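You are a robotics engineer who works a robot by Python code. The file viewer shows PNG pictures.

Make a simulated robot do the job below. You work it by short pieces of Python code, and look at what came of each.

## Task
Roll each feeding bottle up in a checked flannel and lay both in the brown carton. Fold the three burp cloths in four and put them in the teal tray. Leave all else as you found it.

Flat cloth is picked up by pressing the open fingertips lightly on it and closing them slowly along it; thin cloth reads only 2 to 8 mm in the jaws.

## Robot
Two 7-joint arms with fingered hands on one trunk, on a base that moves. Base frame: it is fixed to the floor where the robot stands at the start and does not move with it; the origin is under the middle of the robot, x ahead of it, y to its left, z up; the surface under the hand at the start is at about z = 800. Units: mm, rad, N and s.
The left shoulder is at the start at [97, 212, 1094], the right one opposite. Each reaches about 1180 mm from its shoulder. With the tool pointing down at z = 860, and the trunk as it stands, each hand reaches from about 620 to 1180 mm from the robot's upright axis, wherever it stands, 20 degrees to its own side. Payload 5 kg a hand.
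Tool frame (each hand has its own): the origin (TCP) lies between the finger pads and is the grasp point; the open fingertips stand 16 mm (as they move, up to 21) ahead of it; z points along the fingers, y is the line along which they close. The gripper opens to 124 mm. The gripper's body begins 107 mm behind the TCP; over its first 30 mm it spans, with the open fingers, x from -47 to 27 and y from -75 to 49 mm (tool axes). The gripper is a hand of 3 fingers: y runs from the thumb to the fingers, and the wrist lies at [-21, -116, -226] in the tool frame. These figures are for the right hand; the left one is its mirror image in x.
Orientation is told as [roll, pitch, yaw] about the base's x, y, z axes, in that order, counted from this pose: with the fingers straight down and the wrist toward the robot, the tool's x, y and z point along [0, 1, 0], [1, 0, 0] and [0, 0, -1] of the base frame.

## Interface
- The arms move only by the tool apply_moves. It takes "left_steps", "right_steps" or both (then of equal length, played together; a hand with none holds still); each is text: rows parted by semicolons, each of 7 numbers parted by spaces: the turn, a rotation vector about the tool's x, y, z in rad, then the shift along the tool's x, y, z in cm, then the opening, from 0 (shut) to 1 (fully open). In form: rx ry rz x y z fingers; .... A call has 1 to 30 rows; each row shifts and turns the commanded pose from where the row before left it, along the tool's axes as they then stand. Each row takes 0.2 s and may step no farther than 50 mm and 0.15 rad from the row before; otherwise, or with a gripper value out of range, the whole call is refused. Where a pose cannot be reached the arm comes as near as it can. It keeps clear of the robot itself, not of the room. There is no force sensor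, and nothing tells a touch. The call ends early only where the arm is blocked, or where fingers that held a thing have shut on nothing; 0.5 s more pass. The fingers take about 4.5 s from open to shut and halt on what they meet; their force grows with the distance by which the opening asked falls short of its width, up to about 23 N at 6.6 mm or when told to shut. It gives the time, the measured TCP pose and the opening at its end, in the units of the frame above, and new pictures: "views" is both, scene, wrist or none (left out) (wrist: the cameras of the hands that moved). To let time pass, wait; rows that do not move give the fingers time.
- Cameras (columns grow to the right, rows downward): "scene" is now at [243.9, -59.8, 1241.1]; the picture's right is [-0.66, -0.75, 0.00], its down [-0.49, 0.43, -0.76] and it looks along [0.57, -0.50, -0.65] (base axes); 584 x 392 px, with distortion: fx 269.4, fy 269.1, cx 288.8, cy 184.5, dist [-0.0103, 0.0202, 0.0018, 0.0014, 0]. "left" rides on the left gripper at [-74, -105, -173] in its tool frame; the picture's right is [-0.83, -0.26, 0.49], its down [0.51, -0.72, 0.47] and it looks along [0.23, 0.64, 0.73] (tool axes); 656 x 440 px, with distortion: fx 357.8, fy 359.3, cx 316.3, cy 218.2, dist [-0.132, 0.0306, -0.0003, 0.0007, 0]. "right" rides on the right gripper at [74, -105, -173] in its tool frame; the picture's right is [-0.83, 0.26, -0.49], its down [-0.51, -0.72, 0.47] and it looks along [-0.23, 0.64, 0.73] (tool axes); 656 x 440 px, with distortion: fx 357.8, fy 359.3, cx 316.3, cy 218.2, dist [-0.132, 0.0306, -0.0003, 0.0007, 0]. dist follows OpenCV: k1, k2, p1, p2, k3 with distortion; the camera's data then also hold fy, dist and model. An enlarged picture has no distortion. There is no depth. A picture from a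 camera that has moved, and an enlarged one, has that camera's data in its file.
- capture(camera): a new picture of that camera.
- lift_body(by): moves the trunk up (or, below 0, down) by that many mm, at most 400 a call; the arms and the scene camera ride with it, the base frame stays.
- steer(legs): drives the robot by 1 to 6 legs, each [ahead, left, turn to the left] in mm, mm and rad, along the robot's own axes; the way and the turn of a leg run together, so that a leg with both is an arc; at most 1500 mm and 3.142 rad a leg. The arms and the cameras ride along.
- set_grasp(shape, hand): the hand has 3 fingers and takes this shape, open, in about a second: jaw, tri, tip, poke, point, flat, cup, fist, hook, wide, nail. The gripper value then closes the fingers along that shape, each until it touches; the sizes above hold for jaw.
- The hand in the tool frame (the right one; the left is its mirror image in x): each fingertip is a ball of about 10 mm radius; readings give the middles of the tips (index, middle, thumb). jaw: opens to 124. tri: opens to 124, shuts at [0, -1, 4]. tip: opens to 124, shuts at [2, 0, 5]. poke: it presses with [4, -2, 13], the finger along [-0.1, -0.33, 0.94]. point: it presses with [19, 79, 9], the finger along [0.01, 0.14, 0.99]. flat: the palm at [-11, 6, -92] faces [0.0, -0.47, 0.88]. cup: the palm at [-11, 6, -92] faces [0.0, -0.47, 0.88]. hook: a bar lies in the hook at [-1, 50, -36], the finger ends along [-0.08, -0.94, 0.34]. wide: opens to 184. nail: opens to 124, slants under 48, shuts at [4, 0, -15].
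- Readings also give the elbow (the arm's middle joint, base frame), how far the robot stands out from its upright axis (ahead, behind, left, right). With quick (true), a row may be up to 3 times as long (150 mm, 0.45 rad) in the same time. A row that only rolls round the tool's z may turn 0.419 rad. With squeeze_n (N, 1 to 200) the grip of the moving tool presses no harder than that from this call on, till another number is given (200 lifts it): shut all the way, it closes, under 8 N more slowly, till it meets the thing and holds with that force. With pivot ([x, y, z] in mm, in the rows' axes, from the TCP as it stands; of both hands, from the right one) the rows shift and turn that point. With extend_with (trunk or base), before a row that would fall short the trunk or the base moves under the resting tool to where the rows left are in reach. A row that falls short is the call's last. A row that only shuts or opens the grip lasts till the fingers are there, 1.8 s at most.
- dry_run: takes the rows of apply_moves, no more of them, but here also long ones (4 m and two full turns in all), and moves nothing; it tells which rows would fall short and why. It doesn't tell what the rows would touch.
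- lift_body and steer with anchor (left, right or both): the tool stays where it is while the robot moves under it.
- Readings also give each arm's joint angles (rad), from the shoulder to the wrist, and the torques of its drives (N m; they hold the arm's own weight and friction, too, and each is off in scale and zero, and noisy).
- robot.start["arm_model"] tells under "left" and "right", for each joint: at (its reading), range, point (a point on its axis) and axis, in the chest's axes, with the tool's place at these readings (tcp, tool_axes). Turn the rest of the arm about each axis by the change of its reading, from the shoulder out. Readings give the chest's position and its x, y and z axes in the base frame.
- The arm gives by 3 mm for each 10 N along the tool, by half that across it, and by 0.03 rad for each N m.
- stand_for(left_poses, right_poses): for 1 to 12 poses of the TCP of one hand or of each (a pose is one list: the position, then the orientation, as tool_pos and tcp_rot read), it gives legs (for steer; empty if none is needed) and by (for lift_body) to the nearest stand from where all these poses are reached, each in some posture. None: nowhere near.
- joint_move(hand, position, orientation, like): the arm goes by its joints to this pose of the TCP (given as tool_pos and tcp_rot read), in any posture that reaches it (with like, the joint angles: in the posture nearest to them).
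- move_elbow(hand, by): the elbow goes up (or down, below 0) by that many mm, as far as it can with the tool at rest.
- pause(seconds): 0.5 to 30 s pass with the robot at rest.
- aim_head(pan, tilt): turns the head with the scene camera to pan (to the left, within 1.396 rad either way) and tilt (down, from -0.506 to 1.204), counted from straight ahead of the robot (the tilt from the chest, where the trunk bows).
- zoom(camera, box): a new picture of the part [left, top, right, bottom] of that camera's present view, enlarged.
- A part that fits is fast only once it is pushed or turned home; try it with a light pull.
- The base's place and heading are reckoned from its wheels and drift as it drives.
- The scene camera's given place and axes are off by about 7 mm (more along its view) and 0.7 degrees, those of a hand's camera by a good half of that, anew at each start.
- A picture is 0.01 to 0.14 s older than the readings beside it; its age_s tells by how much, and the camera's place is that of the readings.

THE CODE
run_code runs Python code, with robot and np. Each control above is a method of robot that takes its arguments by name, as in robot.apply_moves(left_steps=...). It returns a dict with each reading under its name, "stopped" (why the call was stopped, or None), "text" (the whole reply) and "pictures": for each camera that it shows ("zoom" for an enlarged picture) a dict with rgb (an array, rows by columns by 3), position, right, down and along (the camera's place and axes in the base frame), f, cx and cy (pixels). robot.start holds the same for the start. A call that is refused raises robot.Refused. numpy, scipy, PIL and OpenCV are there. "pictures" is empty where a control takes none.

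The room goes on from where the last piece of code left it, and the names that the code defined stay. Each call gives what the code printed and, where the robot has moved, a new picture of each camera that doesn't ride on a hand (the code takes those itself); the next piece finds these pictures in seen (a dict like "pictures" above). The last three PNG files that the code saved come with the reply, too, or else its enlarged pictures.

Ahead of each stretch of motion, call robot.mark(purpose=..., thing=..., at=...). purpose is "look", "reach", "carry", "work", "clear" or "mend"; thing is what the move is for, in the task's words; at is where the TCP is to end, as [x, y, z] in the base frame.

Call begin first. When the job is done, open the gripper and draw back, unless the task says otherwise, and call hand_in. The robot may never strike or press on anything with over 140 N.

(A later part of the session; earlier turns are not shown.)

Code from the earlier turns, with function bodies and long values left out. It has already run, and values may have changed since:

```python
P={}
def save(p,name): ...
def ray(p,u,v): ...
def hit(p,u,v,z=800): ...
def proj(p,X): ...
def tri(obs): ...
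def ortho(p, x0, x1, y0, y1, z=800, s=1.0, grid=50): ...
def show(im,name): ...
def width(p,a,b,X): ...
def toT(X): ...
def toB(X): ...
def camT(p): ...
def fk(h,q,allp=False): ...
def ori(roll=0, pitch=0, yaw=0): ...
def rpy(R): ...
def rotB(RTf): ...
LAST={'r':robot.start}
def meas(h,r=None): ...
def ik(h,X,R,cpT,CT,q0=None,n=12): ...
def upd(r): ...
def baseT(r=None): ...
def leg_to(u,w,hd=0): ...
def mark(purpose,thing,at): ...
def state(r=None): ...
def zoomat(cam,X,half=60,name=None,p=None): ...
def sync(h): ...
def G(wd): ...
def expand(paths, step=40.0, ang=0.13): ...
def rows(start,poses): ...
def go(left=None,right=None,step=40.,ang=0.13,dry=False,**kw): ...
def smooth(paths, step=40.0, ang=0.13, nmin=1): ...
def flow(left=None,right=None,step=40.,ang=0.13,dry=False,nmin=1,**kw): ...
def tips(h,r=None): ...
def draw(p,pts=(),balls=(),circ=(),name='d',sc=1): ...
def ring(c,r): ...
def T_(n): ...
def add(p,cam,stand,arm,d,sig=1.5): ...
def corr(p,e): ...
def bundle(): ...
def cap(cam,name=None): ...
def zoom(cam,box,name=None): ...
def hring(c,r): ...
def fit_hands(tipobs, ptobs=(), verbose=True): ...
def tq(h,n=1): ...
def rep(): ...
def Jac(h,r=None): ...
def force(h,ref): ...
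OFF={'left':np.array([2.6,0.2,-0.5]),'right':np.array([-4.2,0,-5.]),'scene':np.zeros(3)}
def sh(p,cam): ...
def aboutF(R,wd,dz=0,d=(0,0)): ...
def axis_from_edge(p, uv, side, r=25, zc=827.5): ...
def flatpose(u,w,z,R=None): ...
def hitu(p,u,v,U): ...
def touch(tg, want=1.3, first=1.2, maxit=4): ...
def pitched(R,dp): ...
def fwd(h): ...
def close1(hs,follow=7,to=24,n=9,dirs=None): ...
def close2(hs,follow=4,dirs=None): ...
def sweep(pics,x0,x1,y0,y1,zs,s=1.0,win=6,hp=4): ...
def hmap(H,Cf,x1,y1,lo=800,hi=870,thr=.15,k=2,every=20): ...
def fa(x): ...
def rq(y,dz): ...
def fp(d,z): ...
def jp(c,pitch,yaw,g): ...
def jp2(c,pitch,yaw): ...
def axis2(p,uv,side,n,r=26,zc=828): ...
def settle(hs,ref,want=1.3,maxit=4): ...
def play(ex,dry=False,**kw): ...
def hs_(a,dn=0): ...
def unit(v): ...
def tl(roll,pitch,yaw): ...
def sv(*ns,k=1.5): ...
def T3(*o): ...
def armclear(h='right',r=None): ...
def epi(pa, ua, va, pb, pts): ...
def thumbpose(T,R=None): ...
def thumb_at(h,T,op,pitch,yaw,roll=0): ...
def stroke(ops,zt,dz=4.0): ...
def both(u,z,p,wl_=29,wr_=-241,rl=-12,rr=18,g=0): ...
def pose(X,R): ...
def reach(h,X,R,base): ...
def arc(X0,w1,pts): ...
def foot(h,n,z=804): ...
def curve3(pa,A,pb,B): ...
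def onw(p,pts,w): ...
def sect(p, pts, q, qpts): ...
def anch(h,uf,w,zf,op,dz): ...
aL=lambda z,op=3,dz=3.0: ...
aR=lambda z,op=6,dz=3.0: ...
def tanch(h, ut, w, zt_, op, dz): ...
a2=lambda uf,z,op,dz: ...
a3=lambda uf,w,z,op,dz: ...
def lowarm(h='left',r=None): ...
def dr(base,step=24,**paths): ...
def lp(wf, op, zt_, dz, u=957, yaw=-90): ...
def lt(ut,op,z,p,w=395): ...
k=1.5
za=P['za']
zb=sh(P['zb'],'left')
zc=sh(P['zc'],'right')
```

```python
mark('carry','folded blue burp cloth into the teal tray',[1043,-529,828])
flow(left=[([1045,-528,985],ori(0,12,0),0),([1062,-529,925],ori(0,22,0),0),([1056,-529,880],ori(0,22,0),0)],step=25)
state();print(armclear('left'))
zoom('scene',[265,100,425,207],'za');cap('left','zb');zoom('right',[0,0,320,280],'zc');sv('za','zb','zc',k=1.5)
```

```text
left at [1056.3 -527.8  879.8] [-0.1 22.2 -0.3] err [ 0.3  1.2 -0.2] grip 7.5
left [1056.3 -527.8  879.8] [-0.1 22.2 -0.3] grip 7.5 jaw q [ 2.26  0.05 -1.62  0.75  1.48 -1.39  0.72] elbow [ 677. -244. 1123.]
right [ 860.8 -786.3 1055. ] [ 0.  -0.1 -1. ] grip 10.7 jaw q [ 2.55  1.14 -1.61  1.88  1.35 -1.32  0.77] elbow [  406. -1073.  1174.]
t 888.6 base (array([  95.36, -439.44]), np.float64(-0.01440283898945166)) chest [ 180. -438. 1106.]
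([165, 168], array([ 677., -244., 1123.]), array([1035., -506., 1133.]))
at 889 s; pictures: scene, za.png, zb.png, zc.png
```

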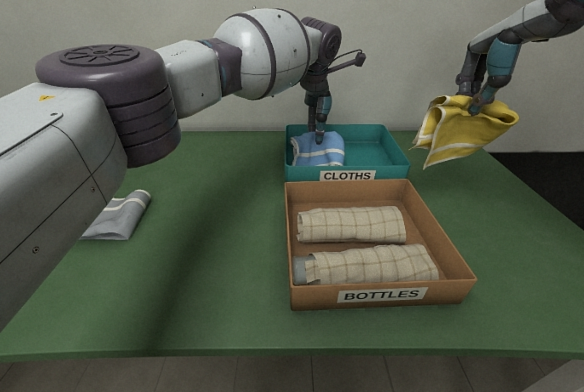

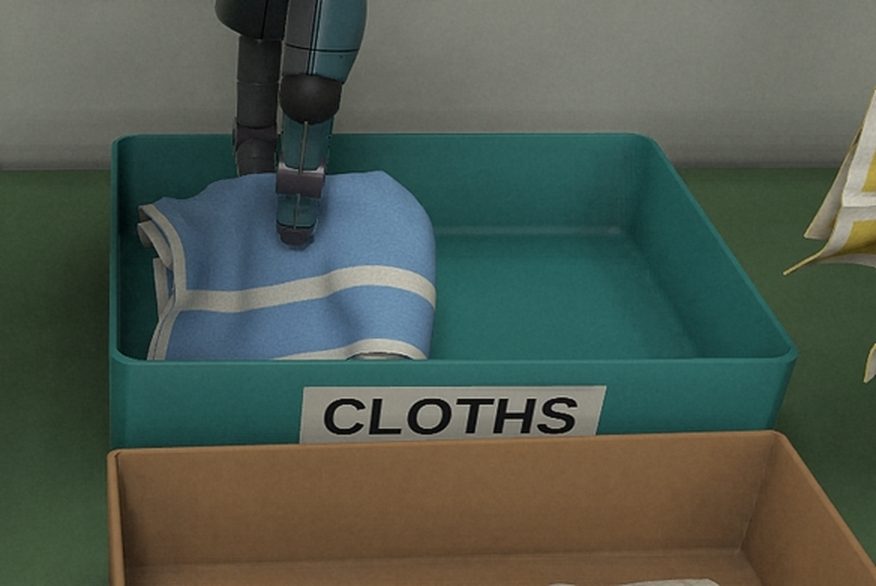

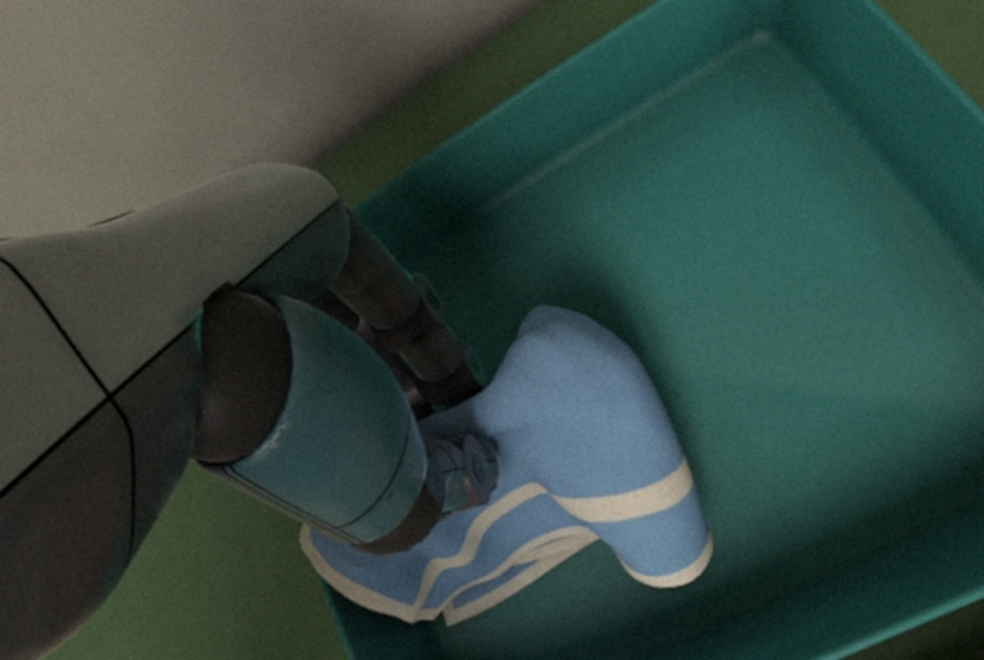

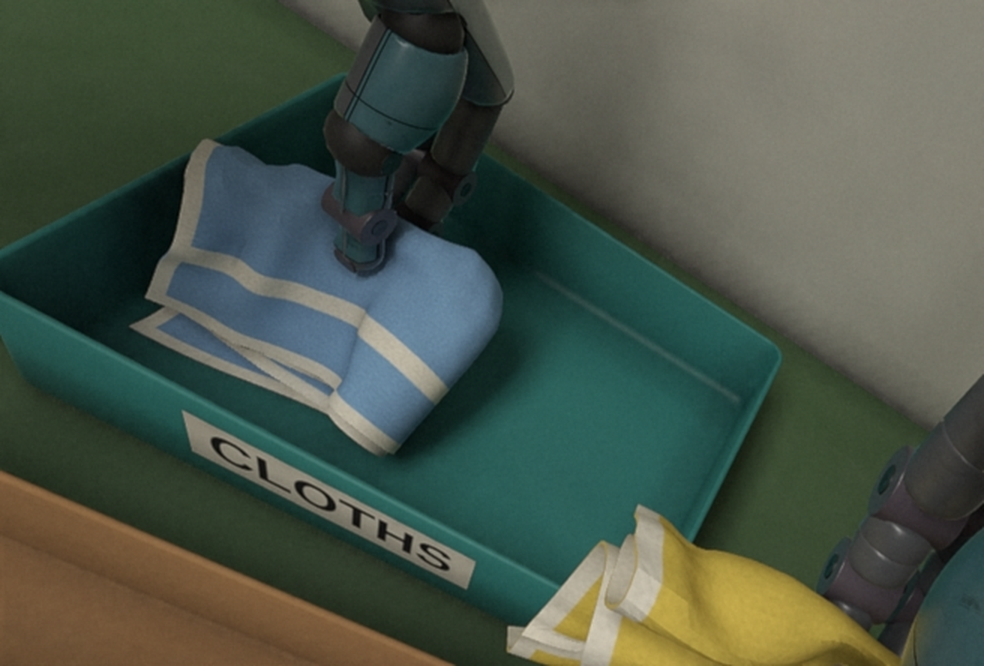

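```python
k=1.5;za=P['za'];zb=sh(P['zb'],'left');zc=sh(P['zc'],'right')
c=T3((zb,447,624),(zc,130,328));print('L1',c,'spine',T3((zb,680,586),(zc,388,455)))
uf=1056-max(0,min(15,c[0][0]-975))
flow(left=[([uf-4,-529,852],ori(0,15,0),0),([uf-4,-529,830],ori(0,6,0),0)],step=14)
zoom('scene',[265,100,425,207],'za');cap('left','zb');zoom('right',[0,0,320,280],'zc');sv('zb','zc',k=1.5)
```

```text
L1 (array([ 987.34, -443.69,  795.44]), [1.0, 1.0]) spine (array([ 970.56, -581.22,  831.2 ]), [12.1, 12.1])
left at [1040.6 -527.4  830.2] [0.1 5.9 0. ] err [1.  1.6 0.2] grip 7.2
at 890 s; pictures: scene, zc.png, zb.png, zc.png
```

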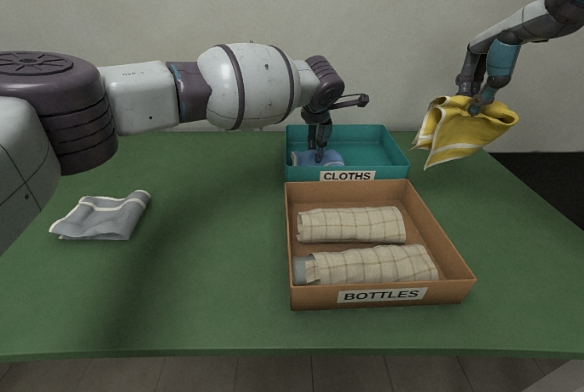

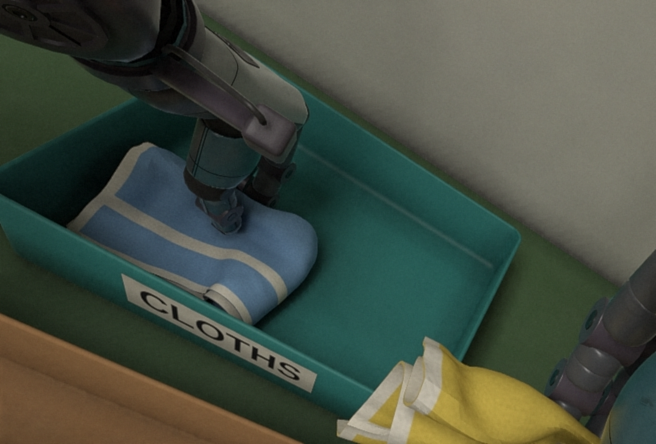

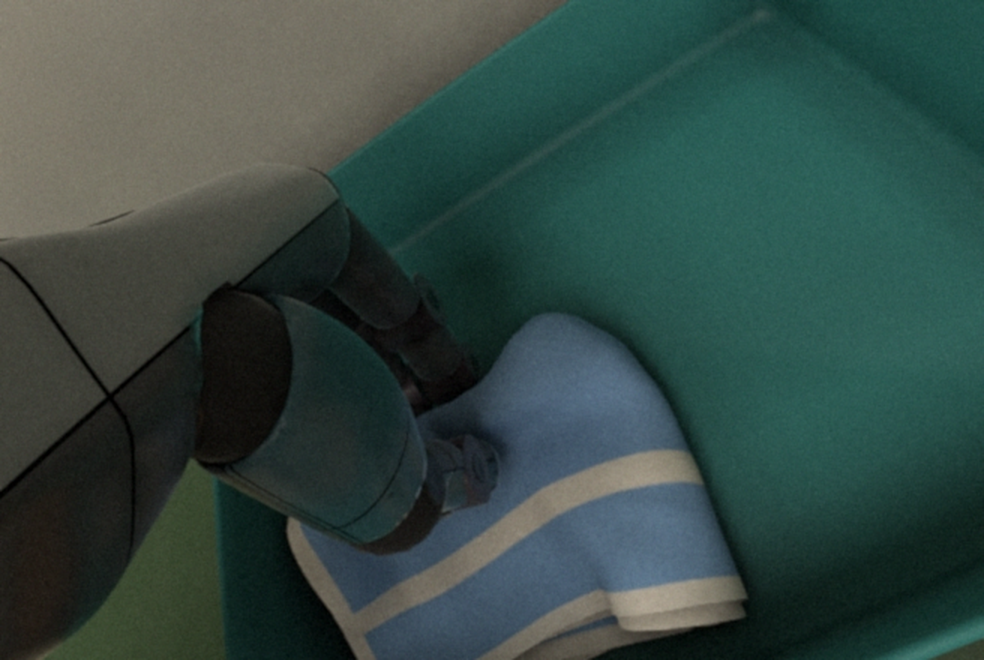

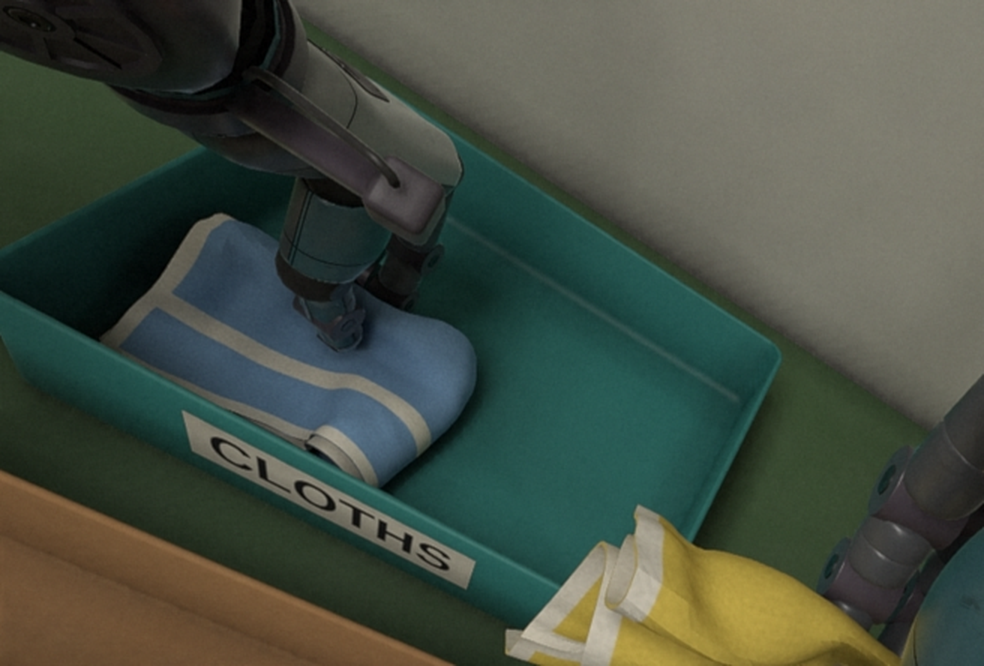

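```python
mark('clear','folded blue burp cloth',[960,-260,960])
go(left=[([1061,-529,829],ori(0,2,0),G(46),8)],squeeze_n=16)
zoom('right',[0,0,320,280],'zd')
wl=[([1066,-529,875],ori(0,0,0),G(50)),([1055,-510,935],ori(0,0,0),G(52)),([990,-370,965],ori(0,-2,0),G(54)),([920,-230,965],ori(0,-3,0),G(54))]
wr=[([862,-786,1055],ori(0,0,0),0),([900,-775,1052],ori(0,0,0),0),([1040,-670,1040],ori(0,0,0),0),([1115,-535,1020],ori(0,0,0),0)]
flow(left=wl,right=wr,step=32)
state();print(armclear('right'),LAST['r']['right_fingertips'])
zoom('scene',[265,60,425,207],'za');zoom('left',[400,0,656,200],'zb');cap('right','zc');sv('za','zb','zc',k=1.5)
```

```text
left at [1062.4 -528.1  829. ] [ 0.1  2.  -0.1] err [ 1.4  0.9 -0. ] grip 43.8
left at [ 920.8 -228.   965.3] [ 0.1 -3.1 -0.1] err [0.8 2.  0.3] grip 53.1
right at [1115.1 -533.6 1020.9] [ 0.   0.  -0.2] err [0.1 1.4 0.9] grip 10.7
left [ 920.8 -228.   965.3] [ 0.1 -3.1 -0.1] grip 53.1 jaw q [ 2.47  0.93 -1.74  1.88  1.14 -1.19  1.06] elbow [ 506.  131. 1176.]
right [1115.1 -533.6 1020.9] [ 0.   0.  -0.2] grip 10.7 jaw q [ 2.41  0.39 -1.64  1.08  1.31 -1.19  0.75] elbow [ 637. -804. 1192.]
t 896.6 base (array([  95.36, -439.44]), np.float64(-0.01440283898945166)) chest [ 179. -438. 1108.]
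([246, 272], array([ 637., -804., 1192.]), array([ 999., -554., 1247.])) [[8.3, 10.6, 2.8], [-15.7, 12.0, 3.0], [-0.5, -9.8, 1.4]]
at 897 s; pictures: scene, za.png, zb.png, zc.png
```

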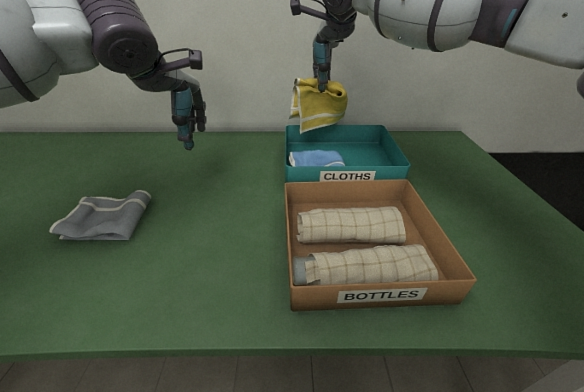

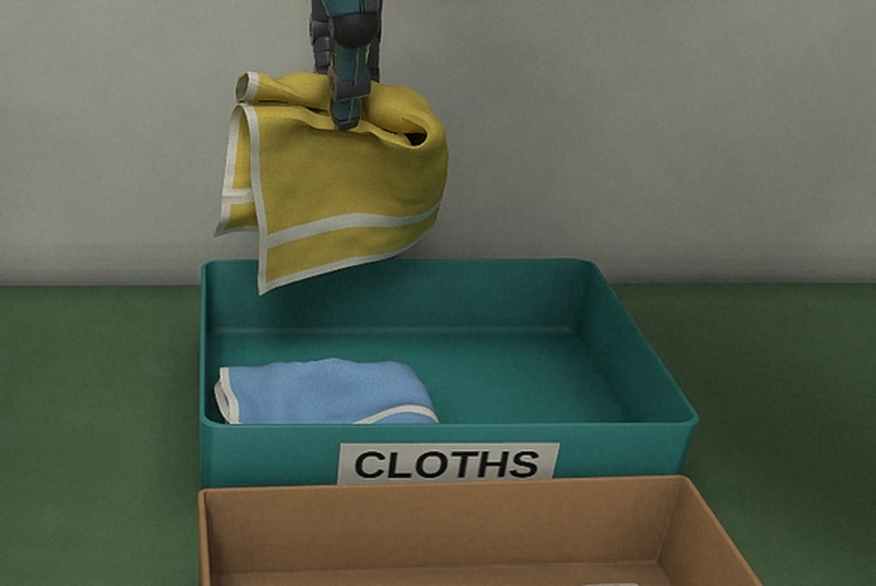

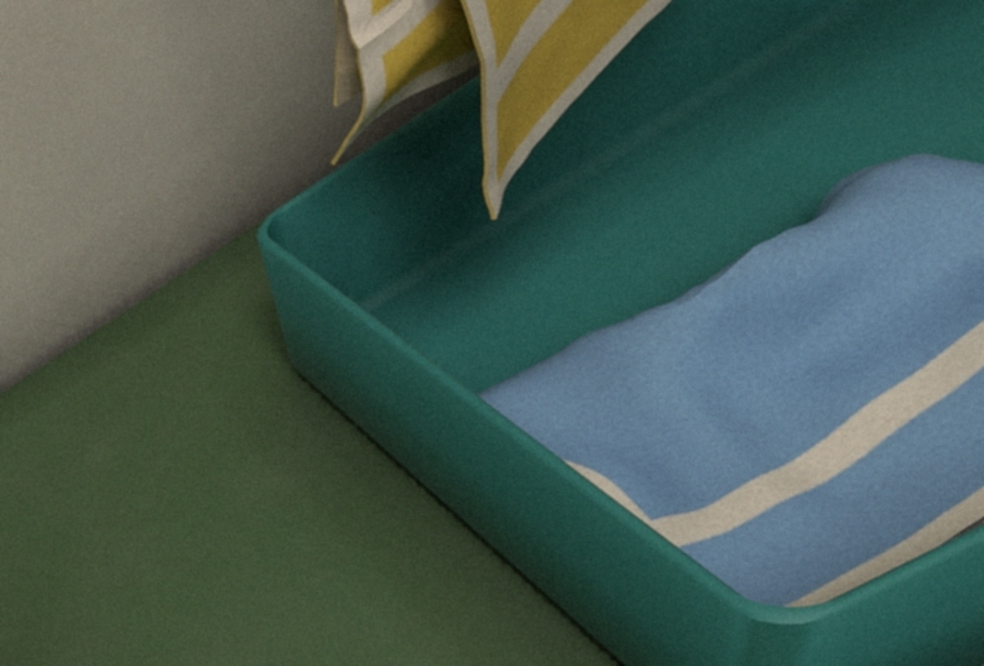

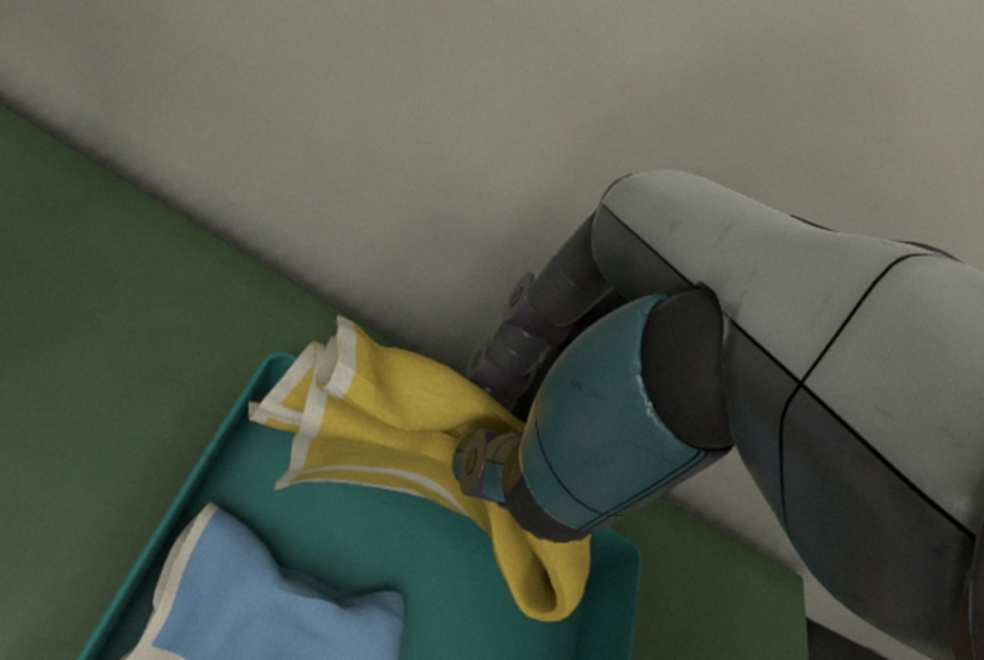

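```python
k=1.5;za=P['za'];zb=sh(P['zb'],'left');zc=sh(P['zc'],'right')
T=meas('right')[0]+OFF['right']
for n,o in [('L1',((za,261,295),(zb,494,219),(zc,276,489))),('L2',((za,214,236),(zb,333,164),(zc,249,403)))]:
    x=T3(*o);print(n,x,(x[0]-T).round())
print('blue far',[hit(zb,u/k,v/k,830).round() for u,v in[(485,395),(700,283),(920,155)]],[hit(zc,u/k,v/k,830).round() for u,v in[(210,505),(290,570),(402,595)]])
print('tray FL',T3((za,202,262),(zb,262,232),(zc,275,355)))
zoom('left',[440,0,656,100],'zb');sv('zb',k=1.2)
```

```text
L1 (array([1095.12, -479.24,  880.3 ]), [1.3, 1.6, 0.9]) [ -16.   54. -136.]
L2 (array([1117.02, -444.39,  917.12]), [1.7, 1.8, 0.7]) [  6.  89. -99.]
blue far [array([1076., -459.,  830.]), array([1070., -526.,  830.]), array([1070., -592.,  830.])] [array([1082., -452.,  830.]), array([1068., -514.,  830.]), array([1082., -588.,  830.])]
tray FL (array([1172.11, -438.14,  871.26]), [2.7, 1.6, 2.4])
at 897 s; pictures: zb.png, zb.png
```

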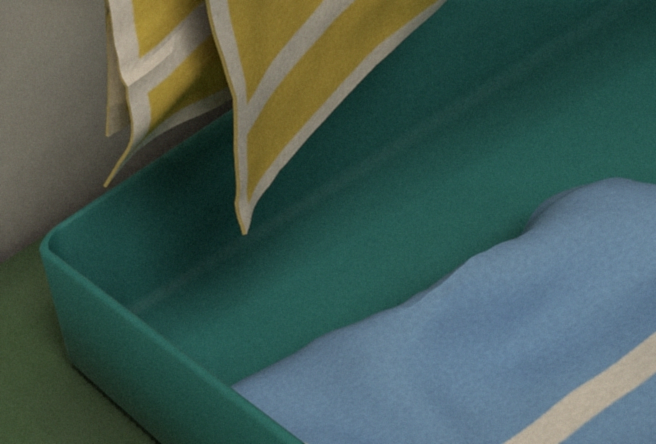

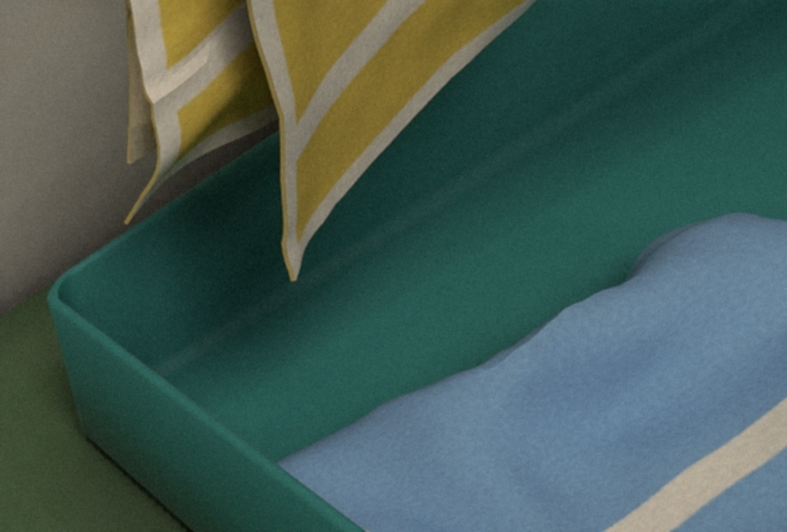

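```python
mark('carry','folded yellow burp cloth into the teal tray',[1066,-538,845])
flow(right=[([1122,-538,985],ori(0,-18,0),0),([1124,-538,948],ori(0,-26,0),0),([1100,-538,915],ori(0,-26,0),0)],step=18)
state();print(armclear('right'),LAST['r']['right_fingertips'])
zoom('scene',[265,80,425,207],'za');zoom('left',[420,0,656,170],'zb');cap('right','zc');sv('za','zb','zc',k=1.5)
```

```text
right at [1099.7 -537.8  914.5] [  0.1 -25.9  -0.1] err [-0.3  0.2 -0.5] grip 10.7
left [ 920.8 -228.   965.3] [-0.  -3.1 -0.1] grip 53.1 jaw q [ 2.47  0.93 -1.74  1.88  1.15 -1.19  1.06] elbow [ 507.  131. 1175.]
right [1099.7 -537.8  914.5] [  0.1 -25.9  -0.1] grip 10.7 jaw q [ 2.27  0.59 -1.74  1.54  0.56 -0.95  1.38] elbow [ 608. -891. 1120.]
t 899.2 base (array([  95.36, -439.44]), np.float64(-0.01440283898945166)) chest [ 180. -438. 1107.]
([110, 131], array([ 608., -891., 1120.]), array([ 897., -559., 1067.])) [[7.6, 11.4, 4.0], [-14.9, 11.7, 3.6], [-0.5, -9.8, 1.4]]
at 899 s; pictures: scene, za.png, zb.png, zc.png
```

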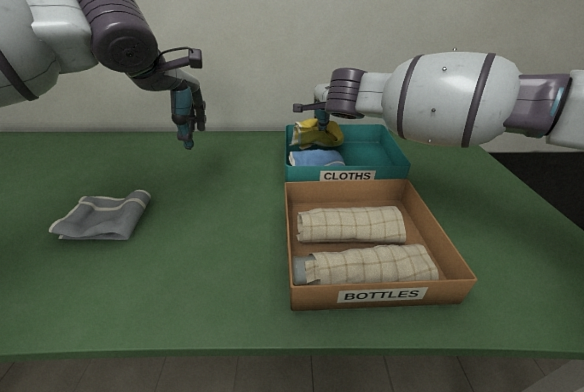

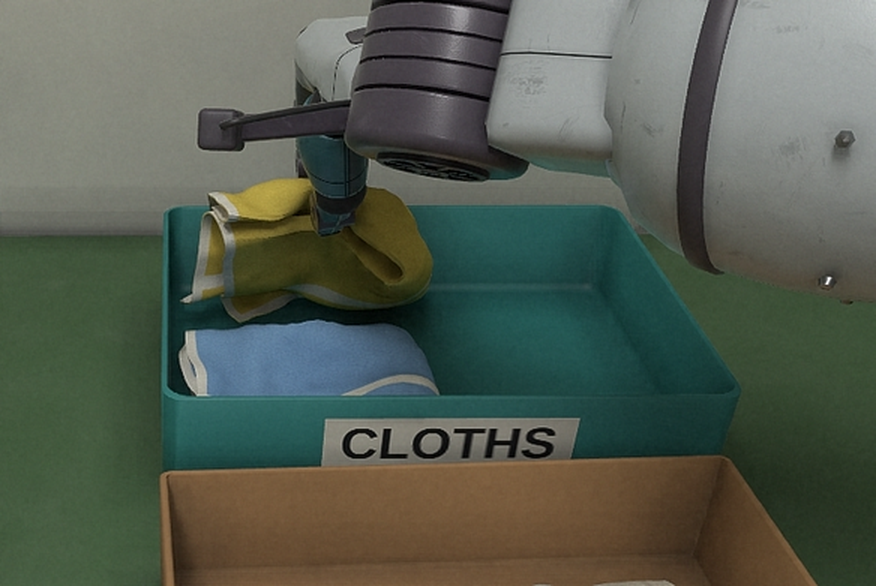

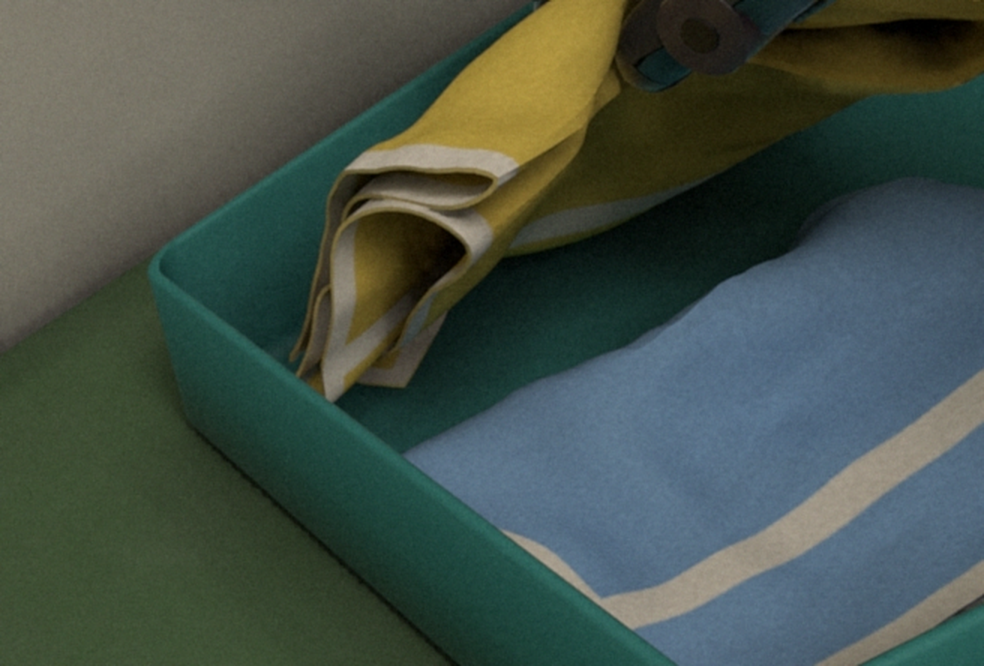

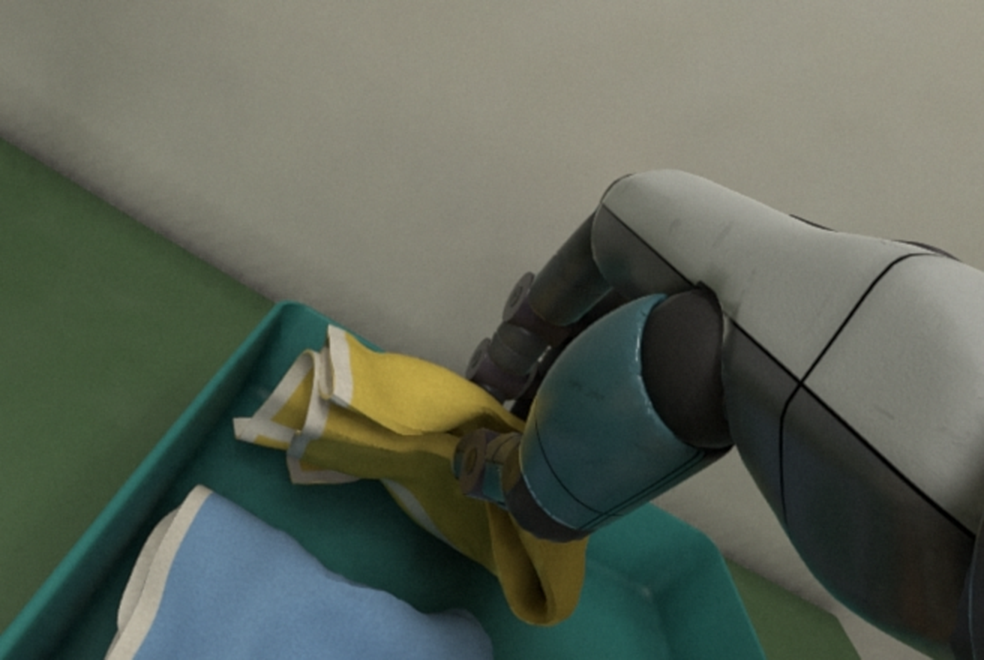

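```python
k=1.5;za=P['za'];zb=sh(P['zb'],'left');zc=sh(P['zc'],'right')
T=meas('right')[0]+OFF['right'];print(T)
print('L1 corner',T3((za,240,321),(zb,405,387),(zc,297,483)))
print('L2 corner',T3((za,181,301),(zc,234,421)),'tube end',T3((za,228,225),(zb,492,235)))
print('L1 edge bend',T3((za,222,298),(zb,360,380)),T3((za,224,300),(zc,287,455)))
zoom('left',[470,40,560,110],'zb');zoom('scene',[286,130,326,157],'za');zoom('right',[140,250,280,340],'zc');sv('za','zb','zc',k=1.3)
```

```text
[1095.52 -537.75  909.5 ]
L1 corner (array([1123.98, -488.38,  809.08]), [1.5, 2.1, 1.9])
L2 corner (array([1125.82, -447.53,  825.46]), [0.8, 0.8]) tube end (array([1054.82, -471.52,  911.71]), [4.4, 4.4])
L1 edge bend (array([1119.88, -472.65,  828.1 ]), [3.3, 3.3]) (array([1115.  , -476.83,  832.19]), [1.0, 1.0])
at 899 s; pictures: za.png, zb.png, zc.png
```

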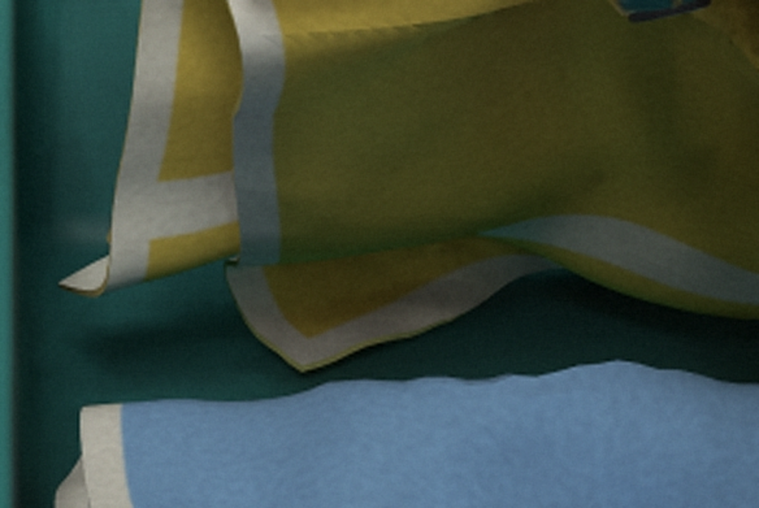

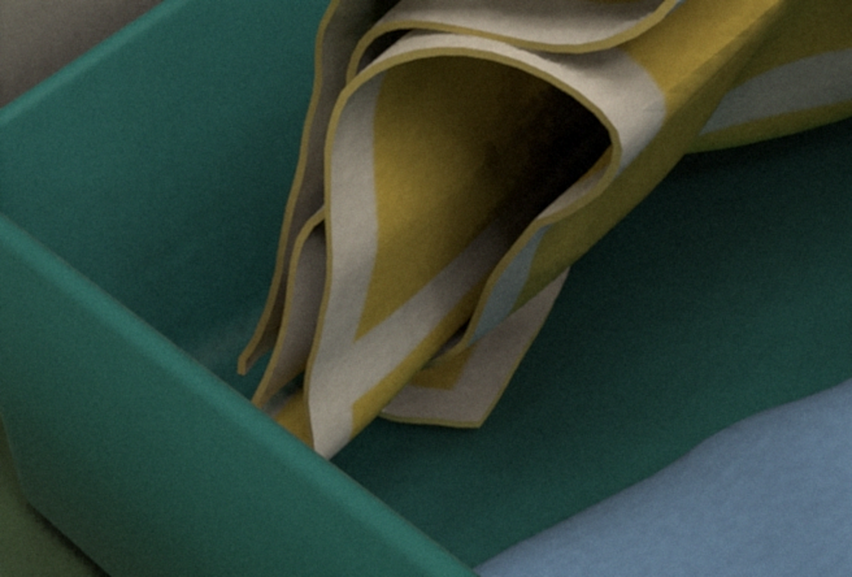

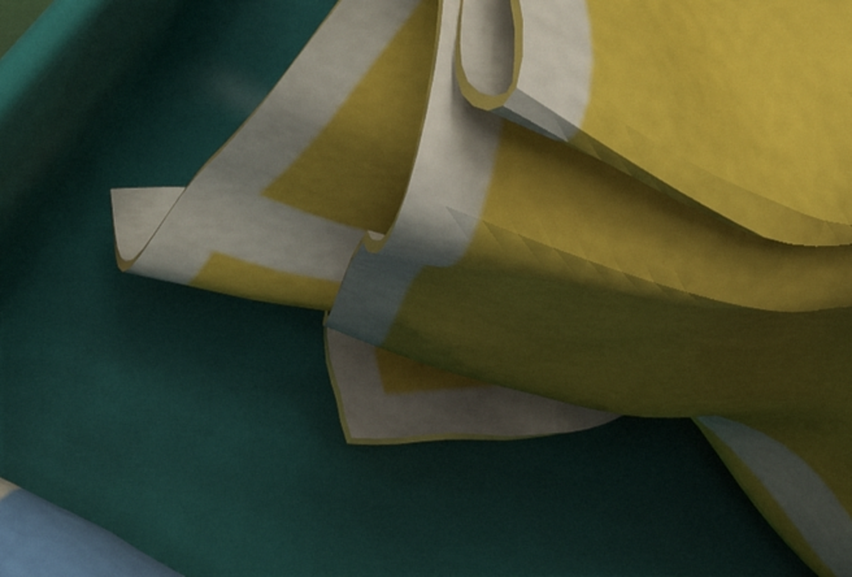

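```python
flow(right=[([1078,-538,922],ori(0,-28,0),0),([1048,-538,916],ori(0,-28,0),0),([1032,-538,895],ori(0,-26,0),0)],step=14)
print(armclear('right'),LAST['r']['right_fingertips'])
zoom('scene',[275,110,365,180],'za');zoom('left',[450,20,640,150],'zb');zoom('right',[100,150,420,380],'zc');sv('za','zb','zc',k=1.4)
```

```text
right at [1032.7 -537.4  894.8] [  0.3 -26.1  -0.2] err [ 0.7  0.6 -0.2] grip 10.7
([91, 145], array([ 587., -924., 1111.]), array([ 829., -559., 1047.])) [[7.6, 11.4, 4.0], [-14.9, 11.7, 3.6], [-0.5, -9.8, 1.4]]
at 901 s; pictures: scene, za.png, zb.png, zc.png
```

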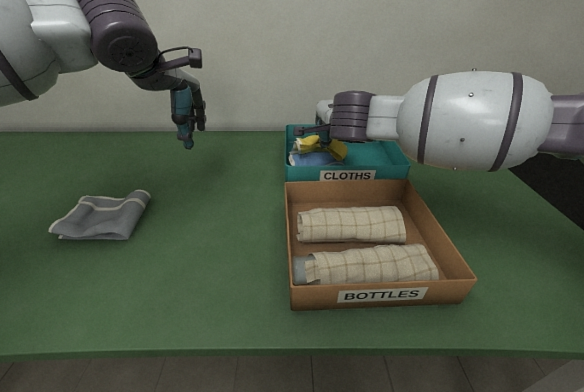

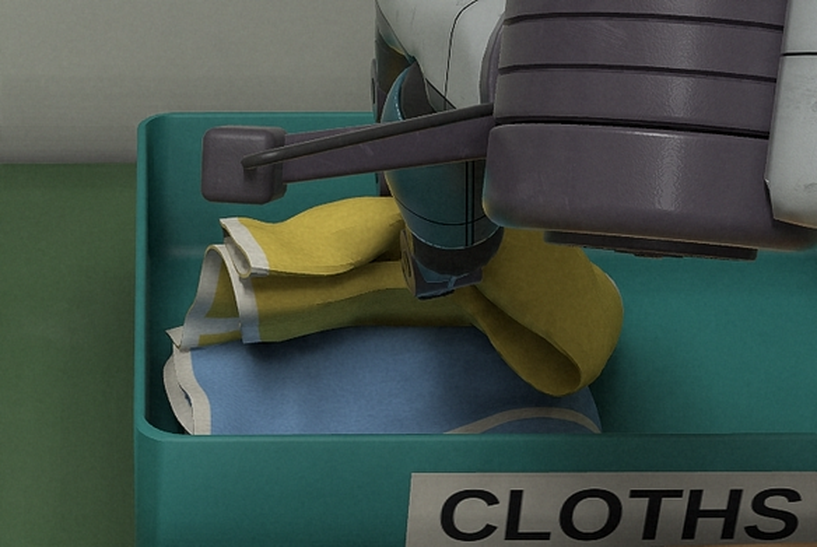

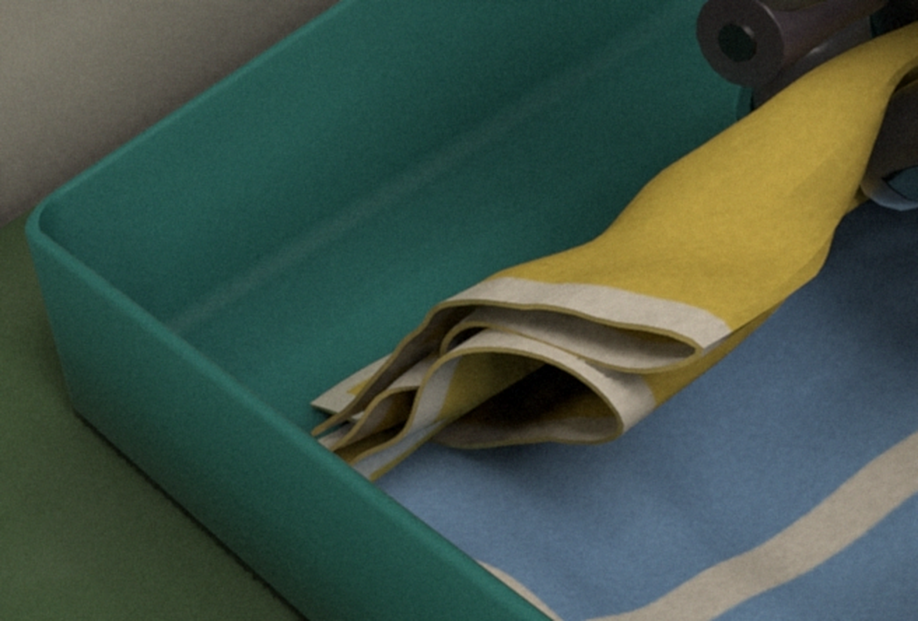

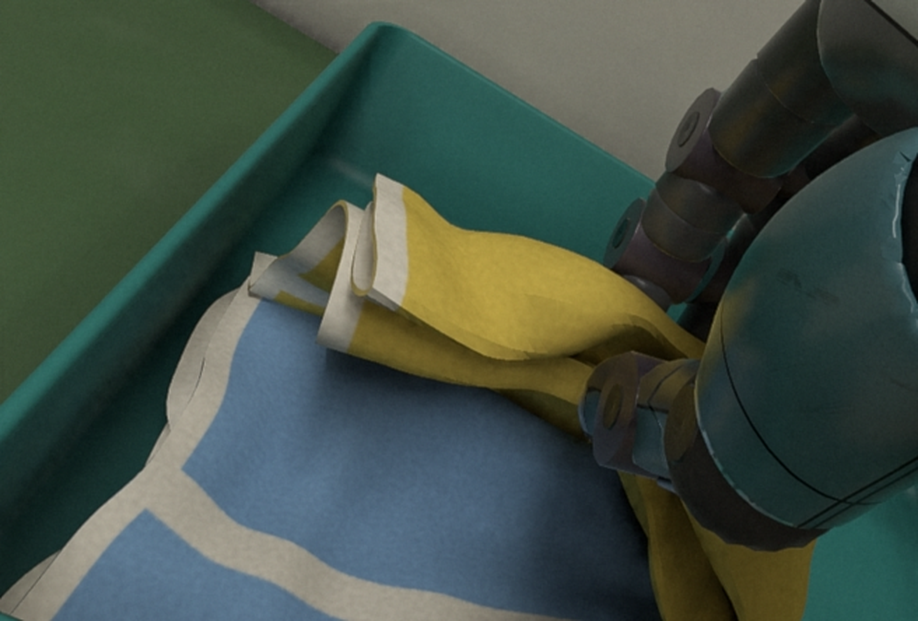

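```python
flow(right=[([1036,-539,874],ori(0,-26,0),0),([1056,-539,858],ori(0,-20,0),0)],step=9)
print(armclear('right'),LAST['r']['right_fingertips'])
zoom('scene',[275,110,365,180],'za');zoom('left',[450,20,640,150],'zb');zoom('right',[100,150,420,380],'zc');sv('zb','zc',k=1.4)
```

```text
right at [1055.5 -538.2  858.5] [  0.2 -20.1  -0.2] err [-0.5  0.8  0.5] grip 10.7
([77, 112], array([ 600., -904., 1104.]), array([ 869., -559., 1031.])) [[7.6, 11.4, 4.0], [-15.2, 12.5, 3.2], [-0.5, -9.8, 1.4]]
at 903 s; pictures: scene, zc.png, zb.png, zc.png
```

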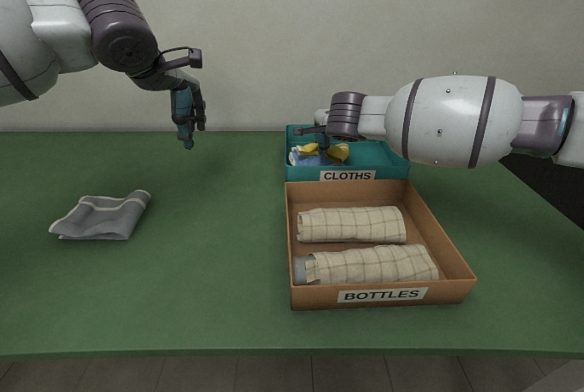

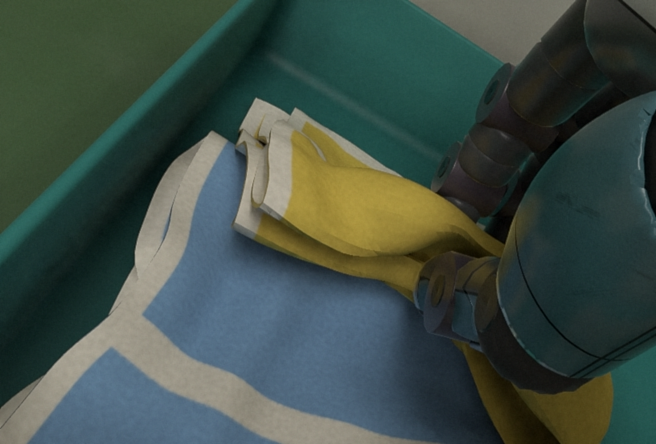

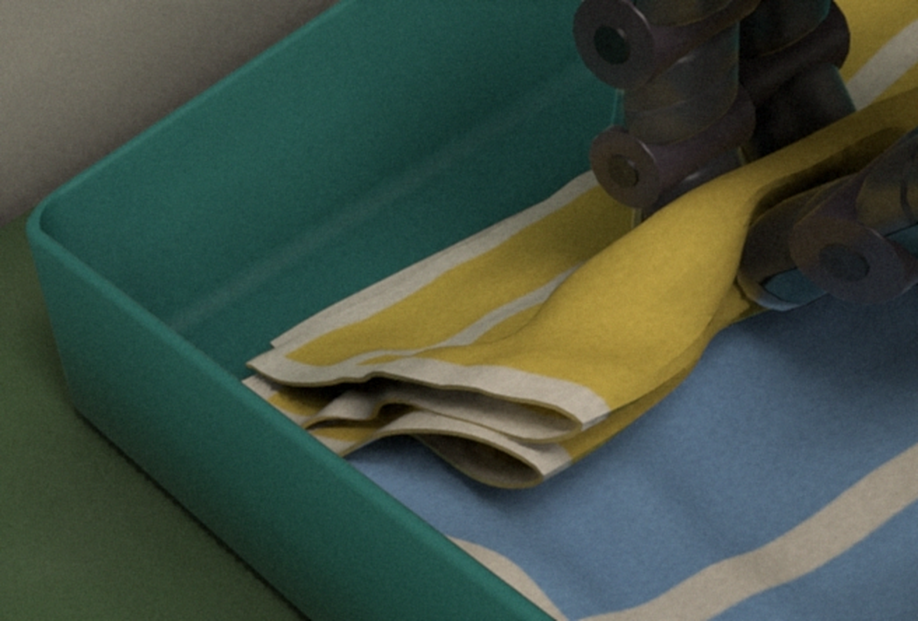

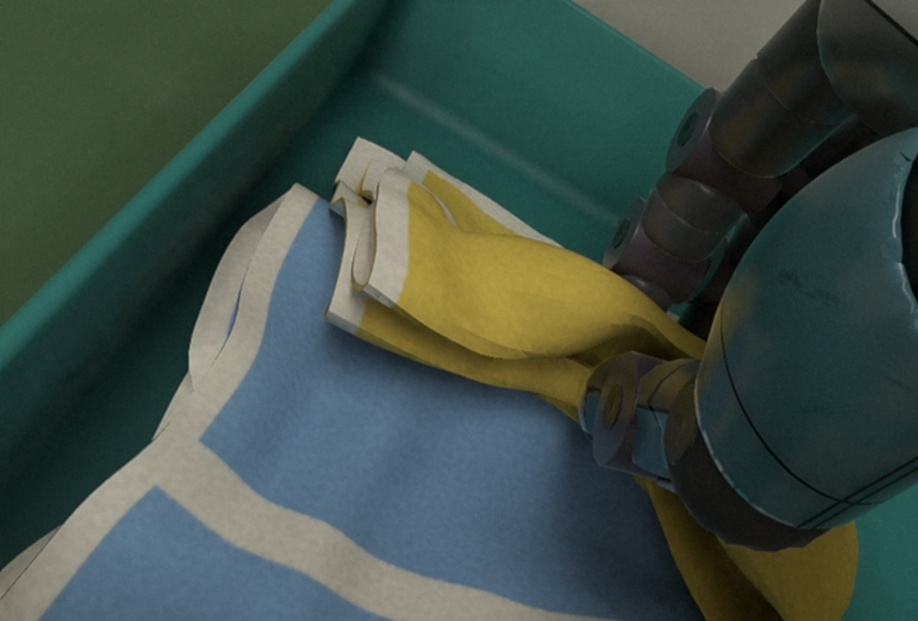

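```python
go(right=[([1074,-539,855],ori(0,-14,0),0,2)],squeeze_n=16)
mark('clear','folded yellow burp cloth',[900,-660,990])
go(right=[([1056,-539,860],ori(0,-4,0),G(46),8)],squeeze_n=16)
zoom('left',[450,20,640,150],'zd')
wr=[([1052,-539,905],ori(0,-3,0),G(50)),([1000,-560,960],ori(0,-3,0),G(45)),([900,-640,985],ori(0,-3,0),G(35))]
wl=[([900,-180,955],ori(0,-3,0),G(54)),([835,-80,925],ori(0,-3,0),G(56)),([788,-28,885],ori(0,-3,0),G(56))]
mark('reach','folded grey burp cloth',[788,-28,885])
flow(left=wl,right=wr,step=32)
state()
zoom('scene',[265,100,425,207],'za');zoom('left',[200,130,620,440],'zb');cap('right','zc');sv('za','zb','zc',k=1.5)
```

```text
right at [1074.1 -538.3  855.3] [  0.2 -14.2  -0.3] err [0.1 0.7 0.3] grip 10.7
right at [1056.1 -538.2  860.1] [ 0.3 -4.2  0.1] err [0.1 0.8 0.1] grip 43.2
left at [788.4 -26.7 886.4] [-0.  -3.1 -0.1] err [0.4 1.3 1.4] grip 55.1
right at [ 900.1 -639.4  985.6] [ 0. -3.  0.] err [0.1 0.6 0.6] grip 34.5
left [788.4 -26.7 886.4] [-0.  -3.1 -0.1] grip 55.1 jaw q [ 2.43  1.46 -1.79  2.12  1.11 -1.04  0.81] elbow [ 294.  243. 1107.]
right [ 900.1 -639.4  985.6] [ 0. -3.  0.] grip 34.5 jaw q [ 2.5   0.91 -1.72  1.91  1.18 -1.23  1.08] elbow [  499. -1008.  1187.]
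t 908.7 base (array([  95.36, -439.44]), np.float64(-0.01440283898945166)) chest [ 180. -439. 1106.]
at 909 s; pictures: scene, za.png, zb.png, zc.png
```

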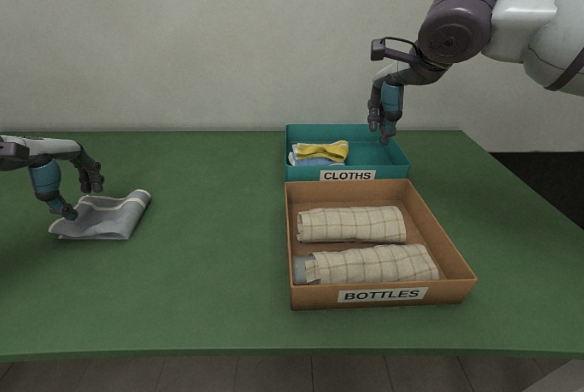

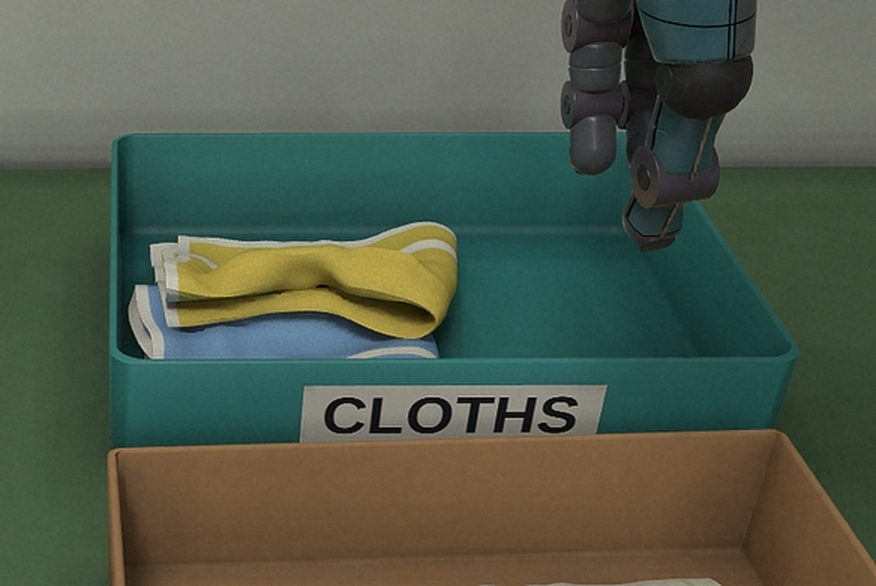

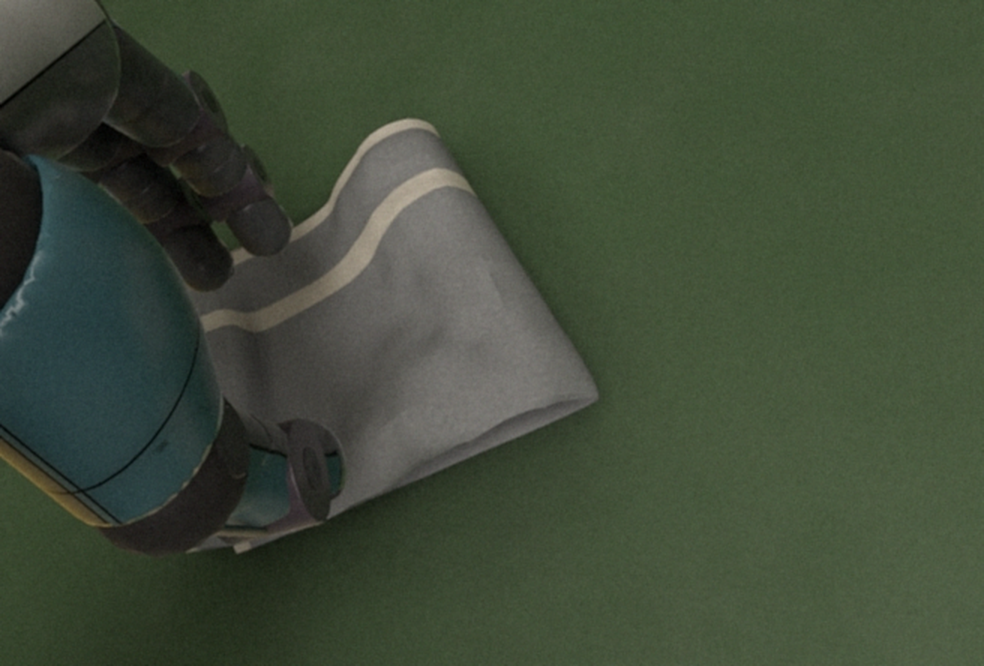

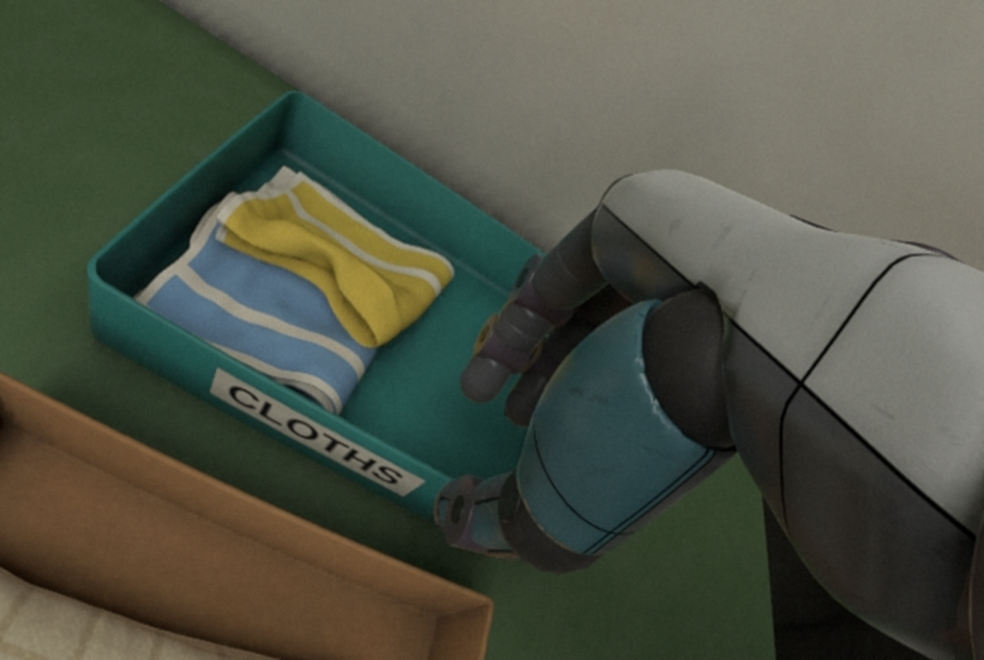

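```python
k=1.5;zb=sh(P['zb'],'left')
print('grey near edge',[hit(zb,u/k,v/k,806).round() for u,v in[(240,553),(330,518),(450,467),(598,400)]],'far',[hit(zb,u/k,v/k,815).round() for u,v in[(235,252),(330,205)]],hit(zb,420/k,120/k,835).round())
print(tips('left')+OFF['left'])
zoom('right',[70,80,330,290],'zc');zoom('scene',[30,175,170,255],'za');sv('za','zc',k=1.6)
```

```text
grey near edge [array([761.,  42., 806.]), array([759.,   3., 806.]), array([757., -46., 806.]), array([ 757., -101.,  806.])] far [array([886.,  10., 815.]), array([881., -43., 815.])] [879. -98. 835.]
[[828.37 -36.11 882.61]
 [827.89 -10.81 882.88]
 [752.64 -26.91 879.52]]
at 909 s; pictures: za.png, za.png, zc.png
```

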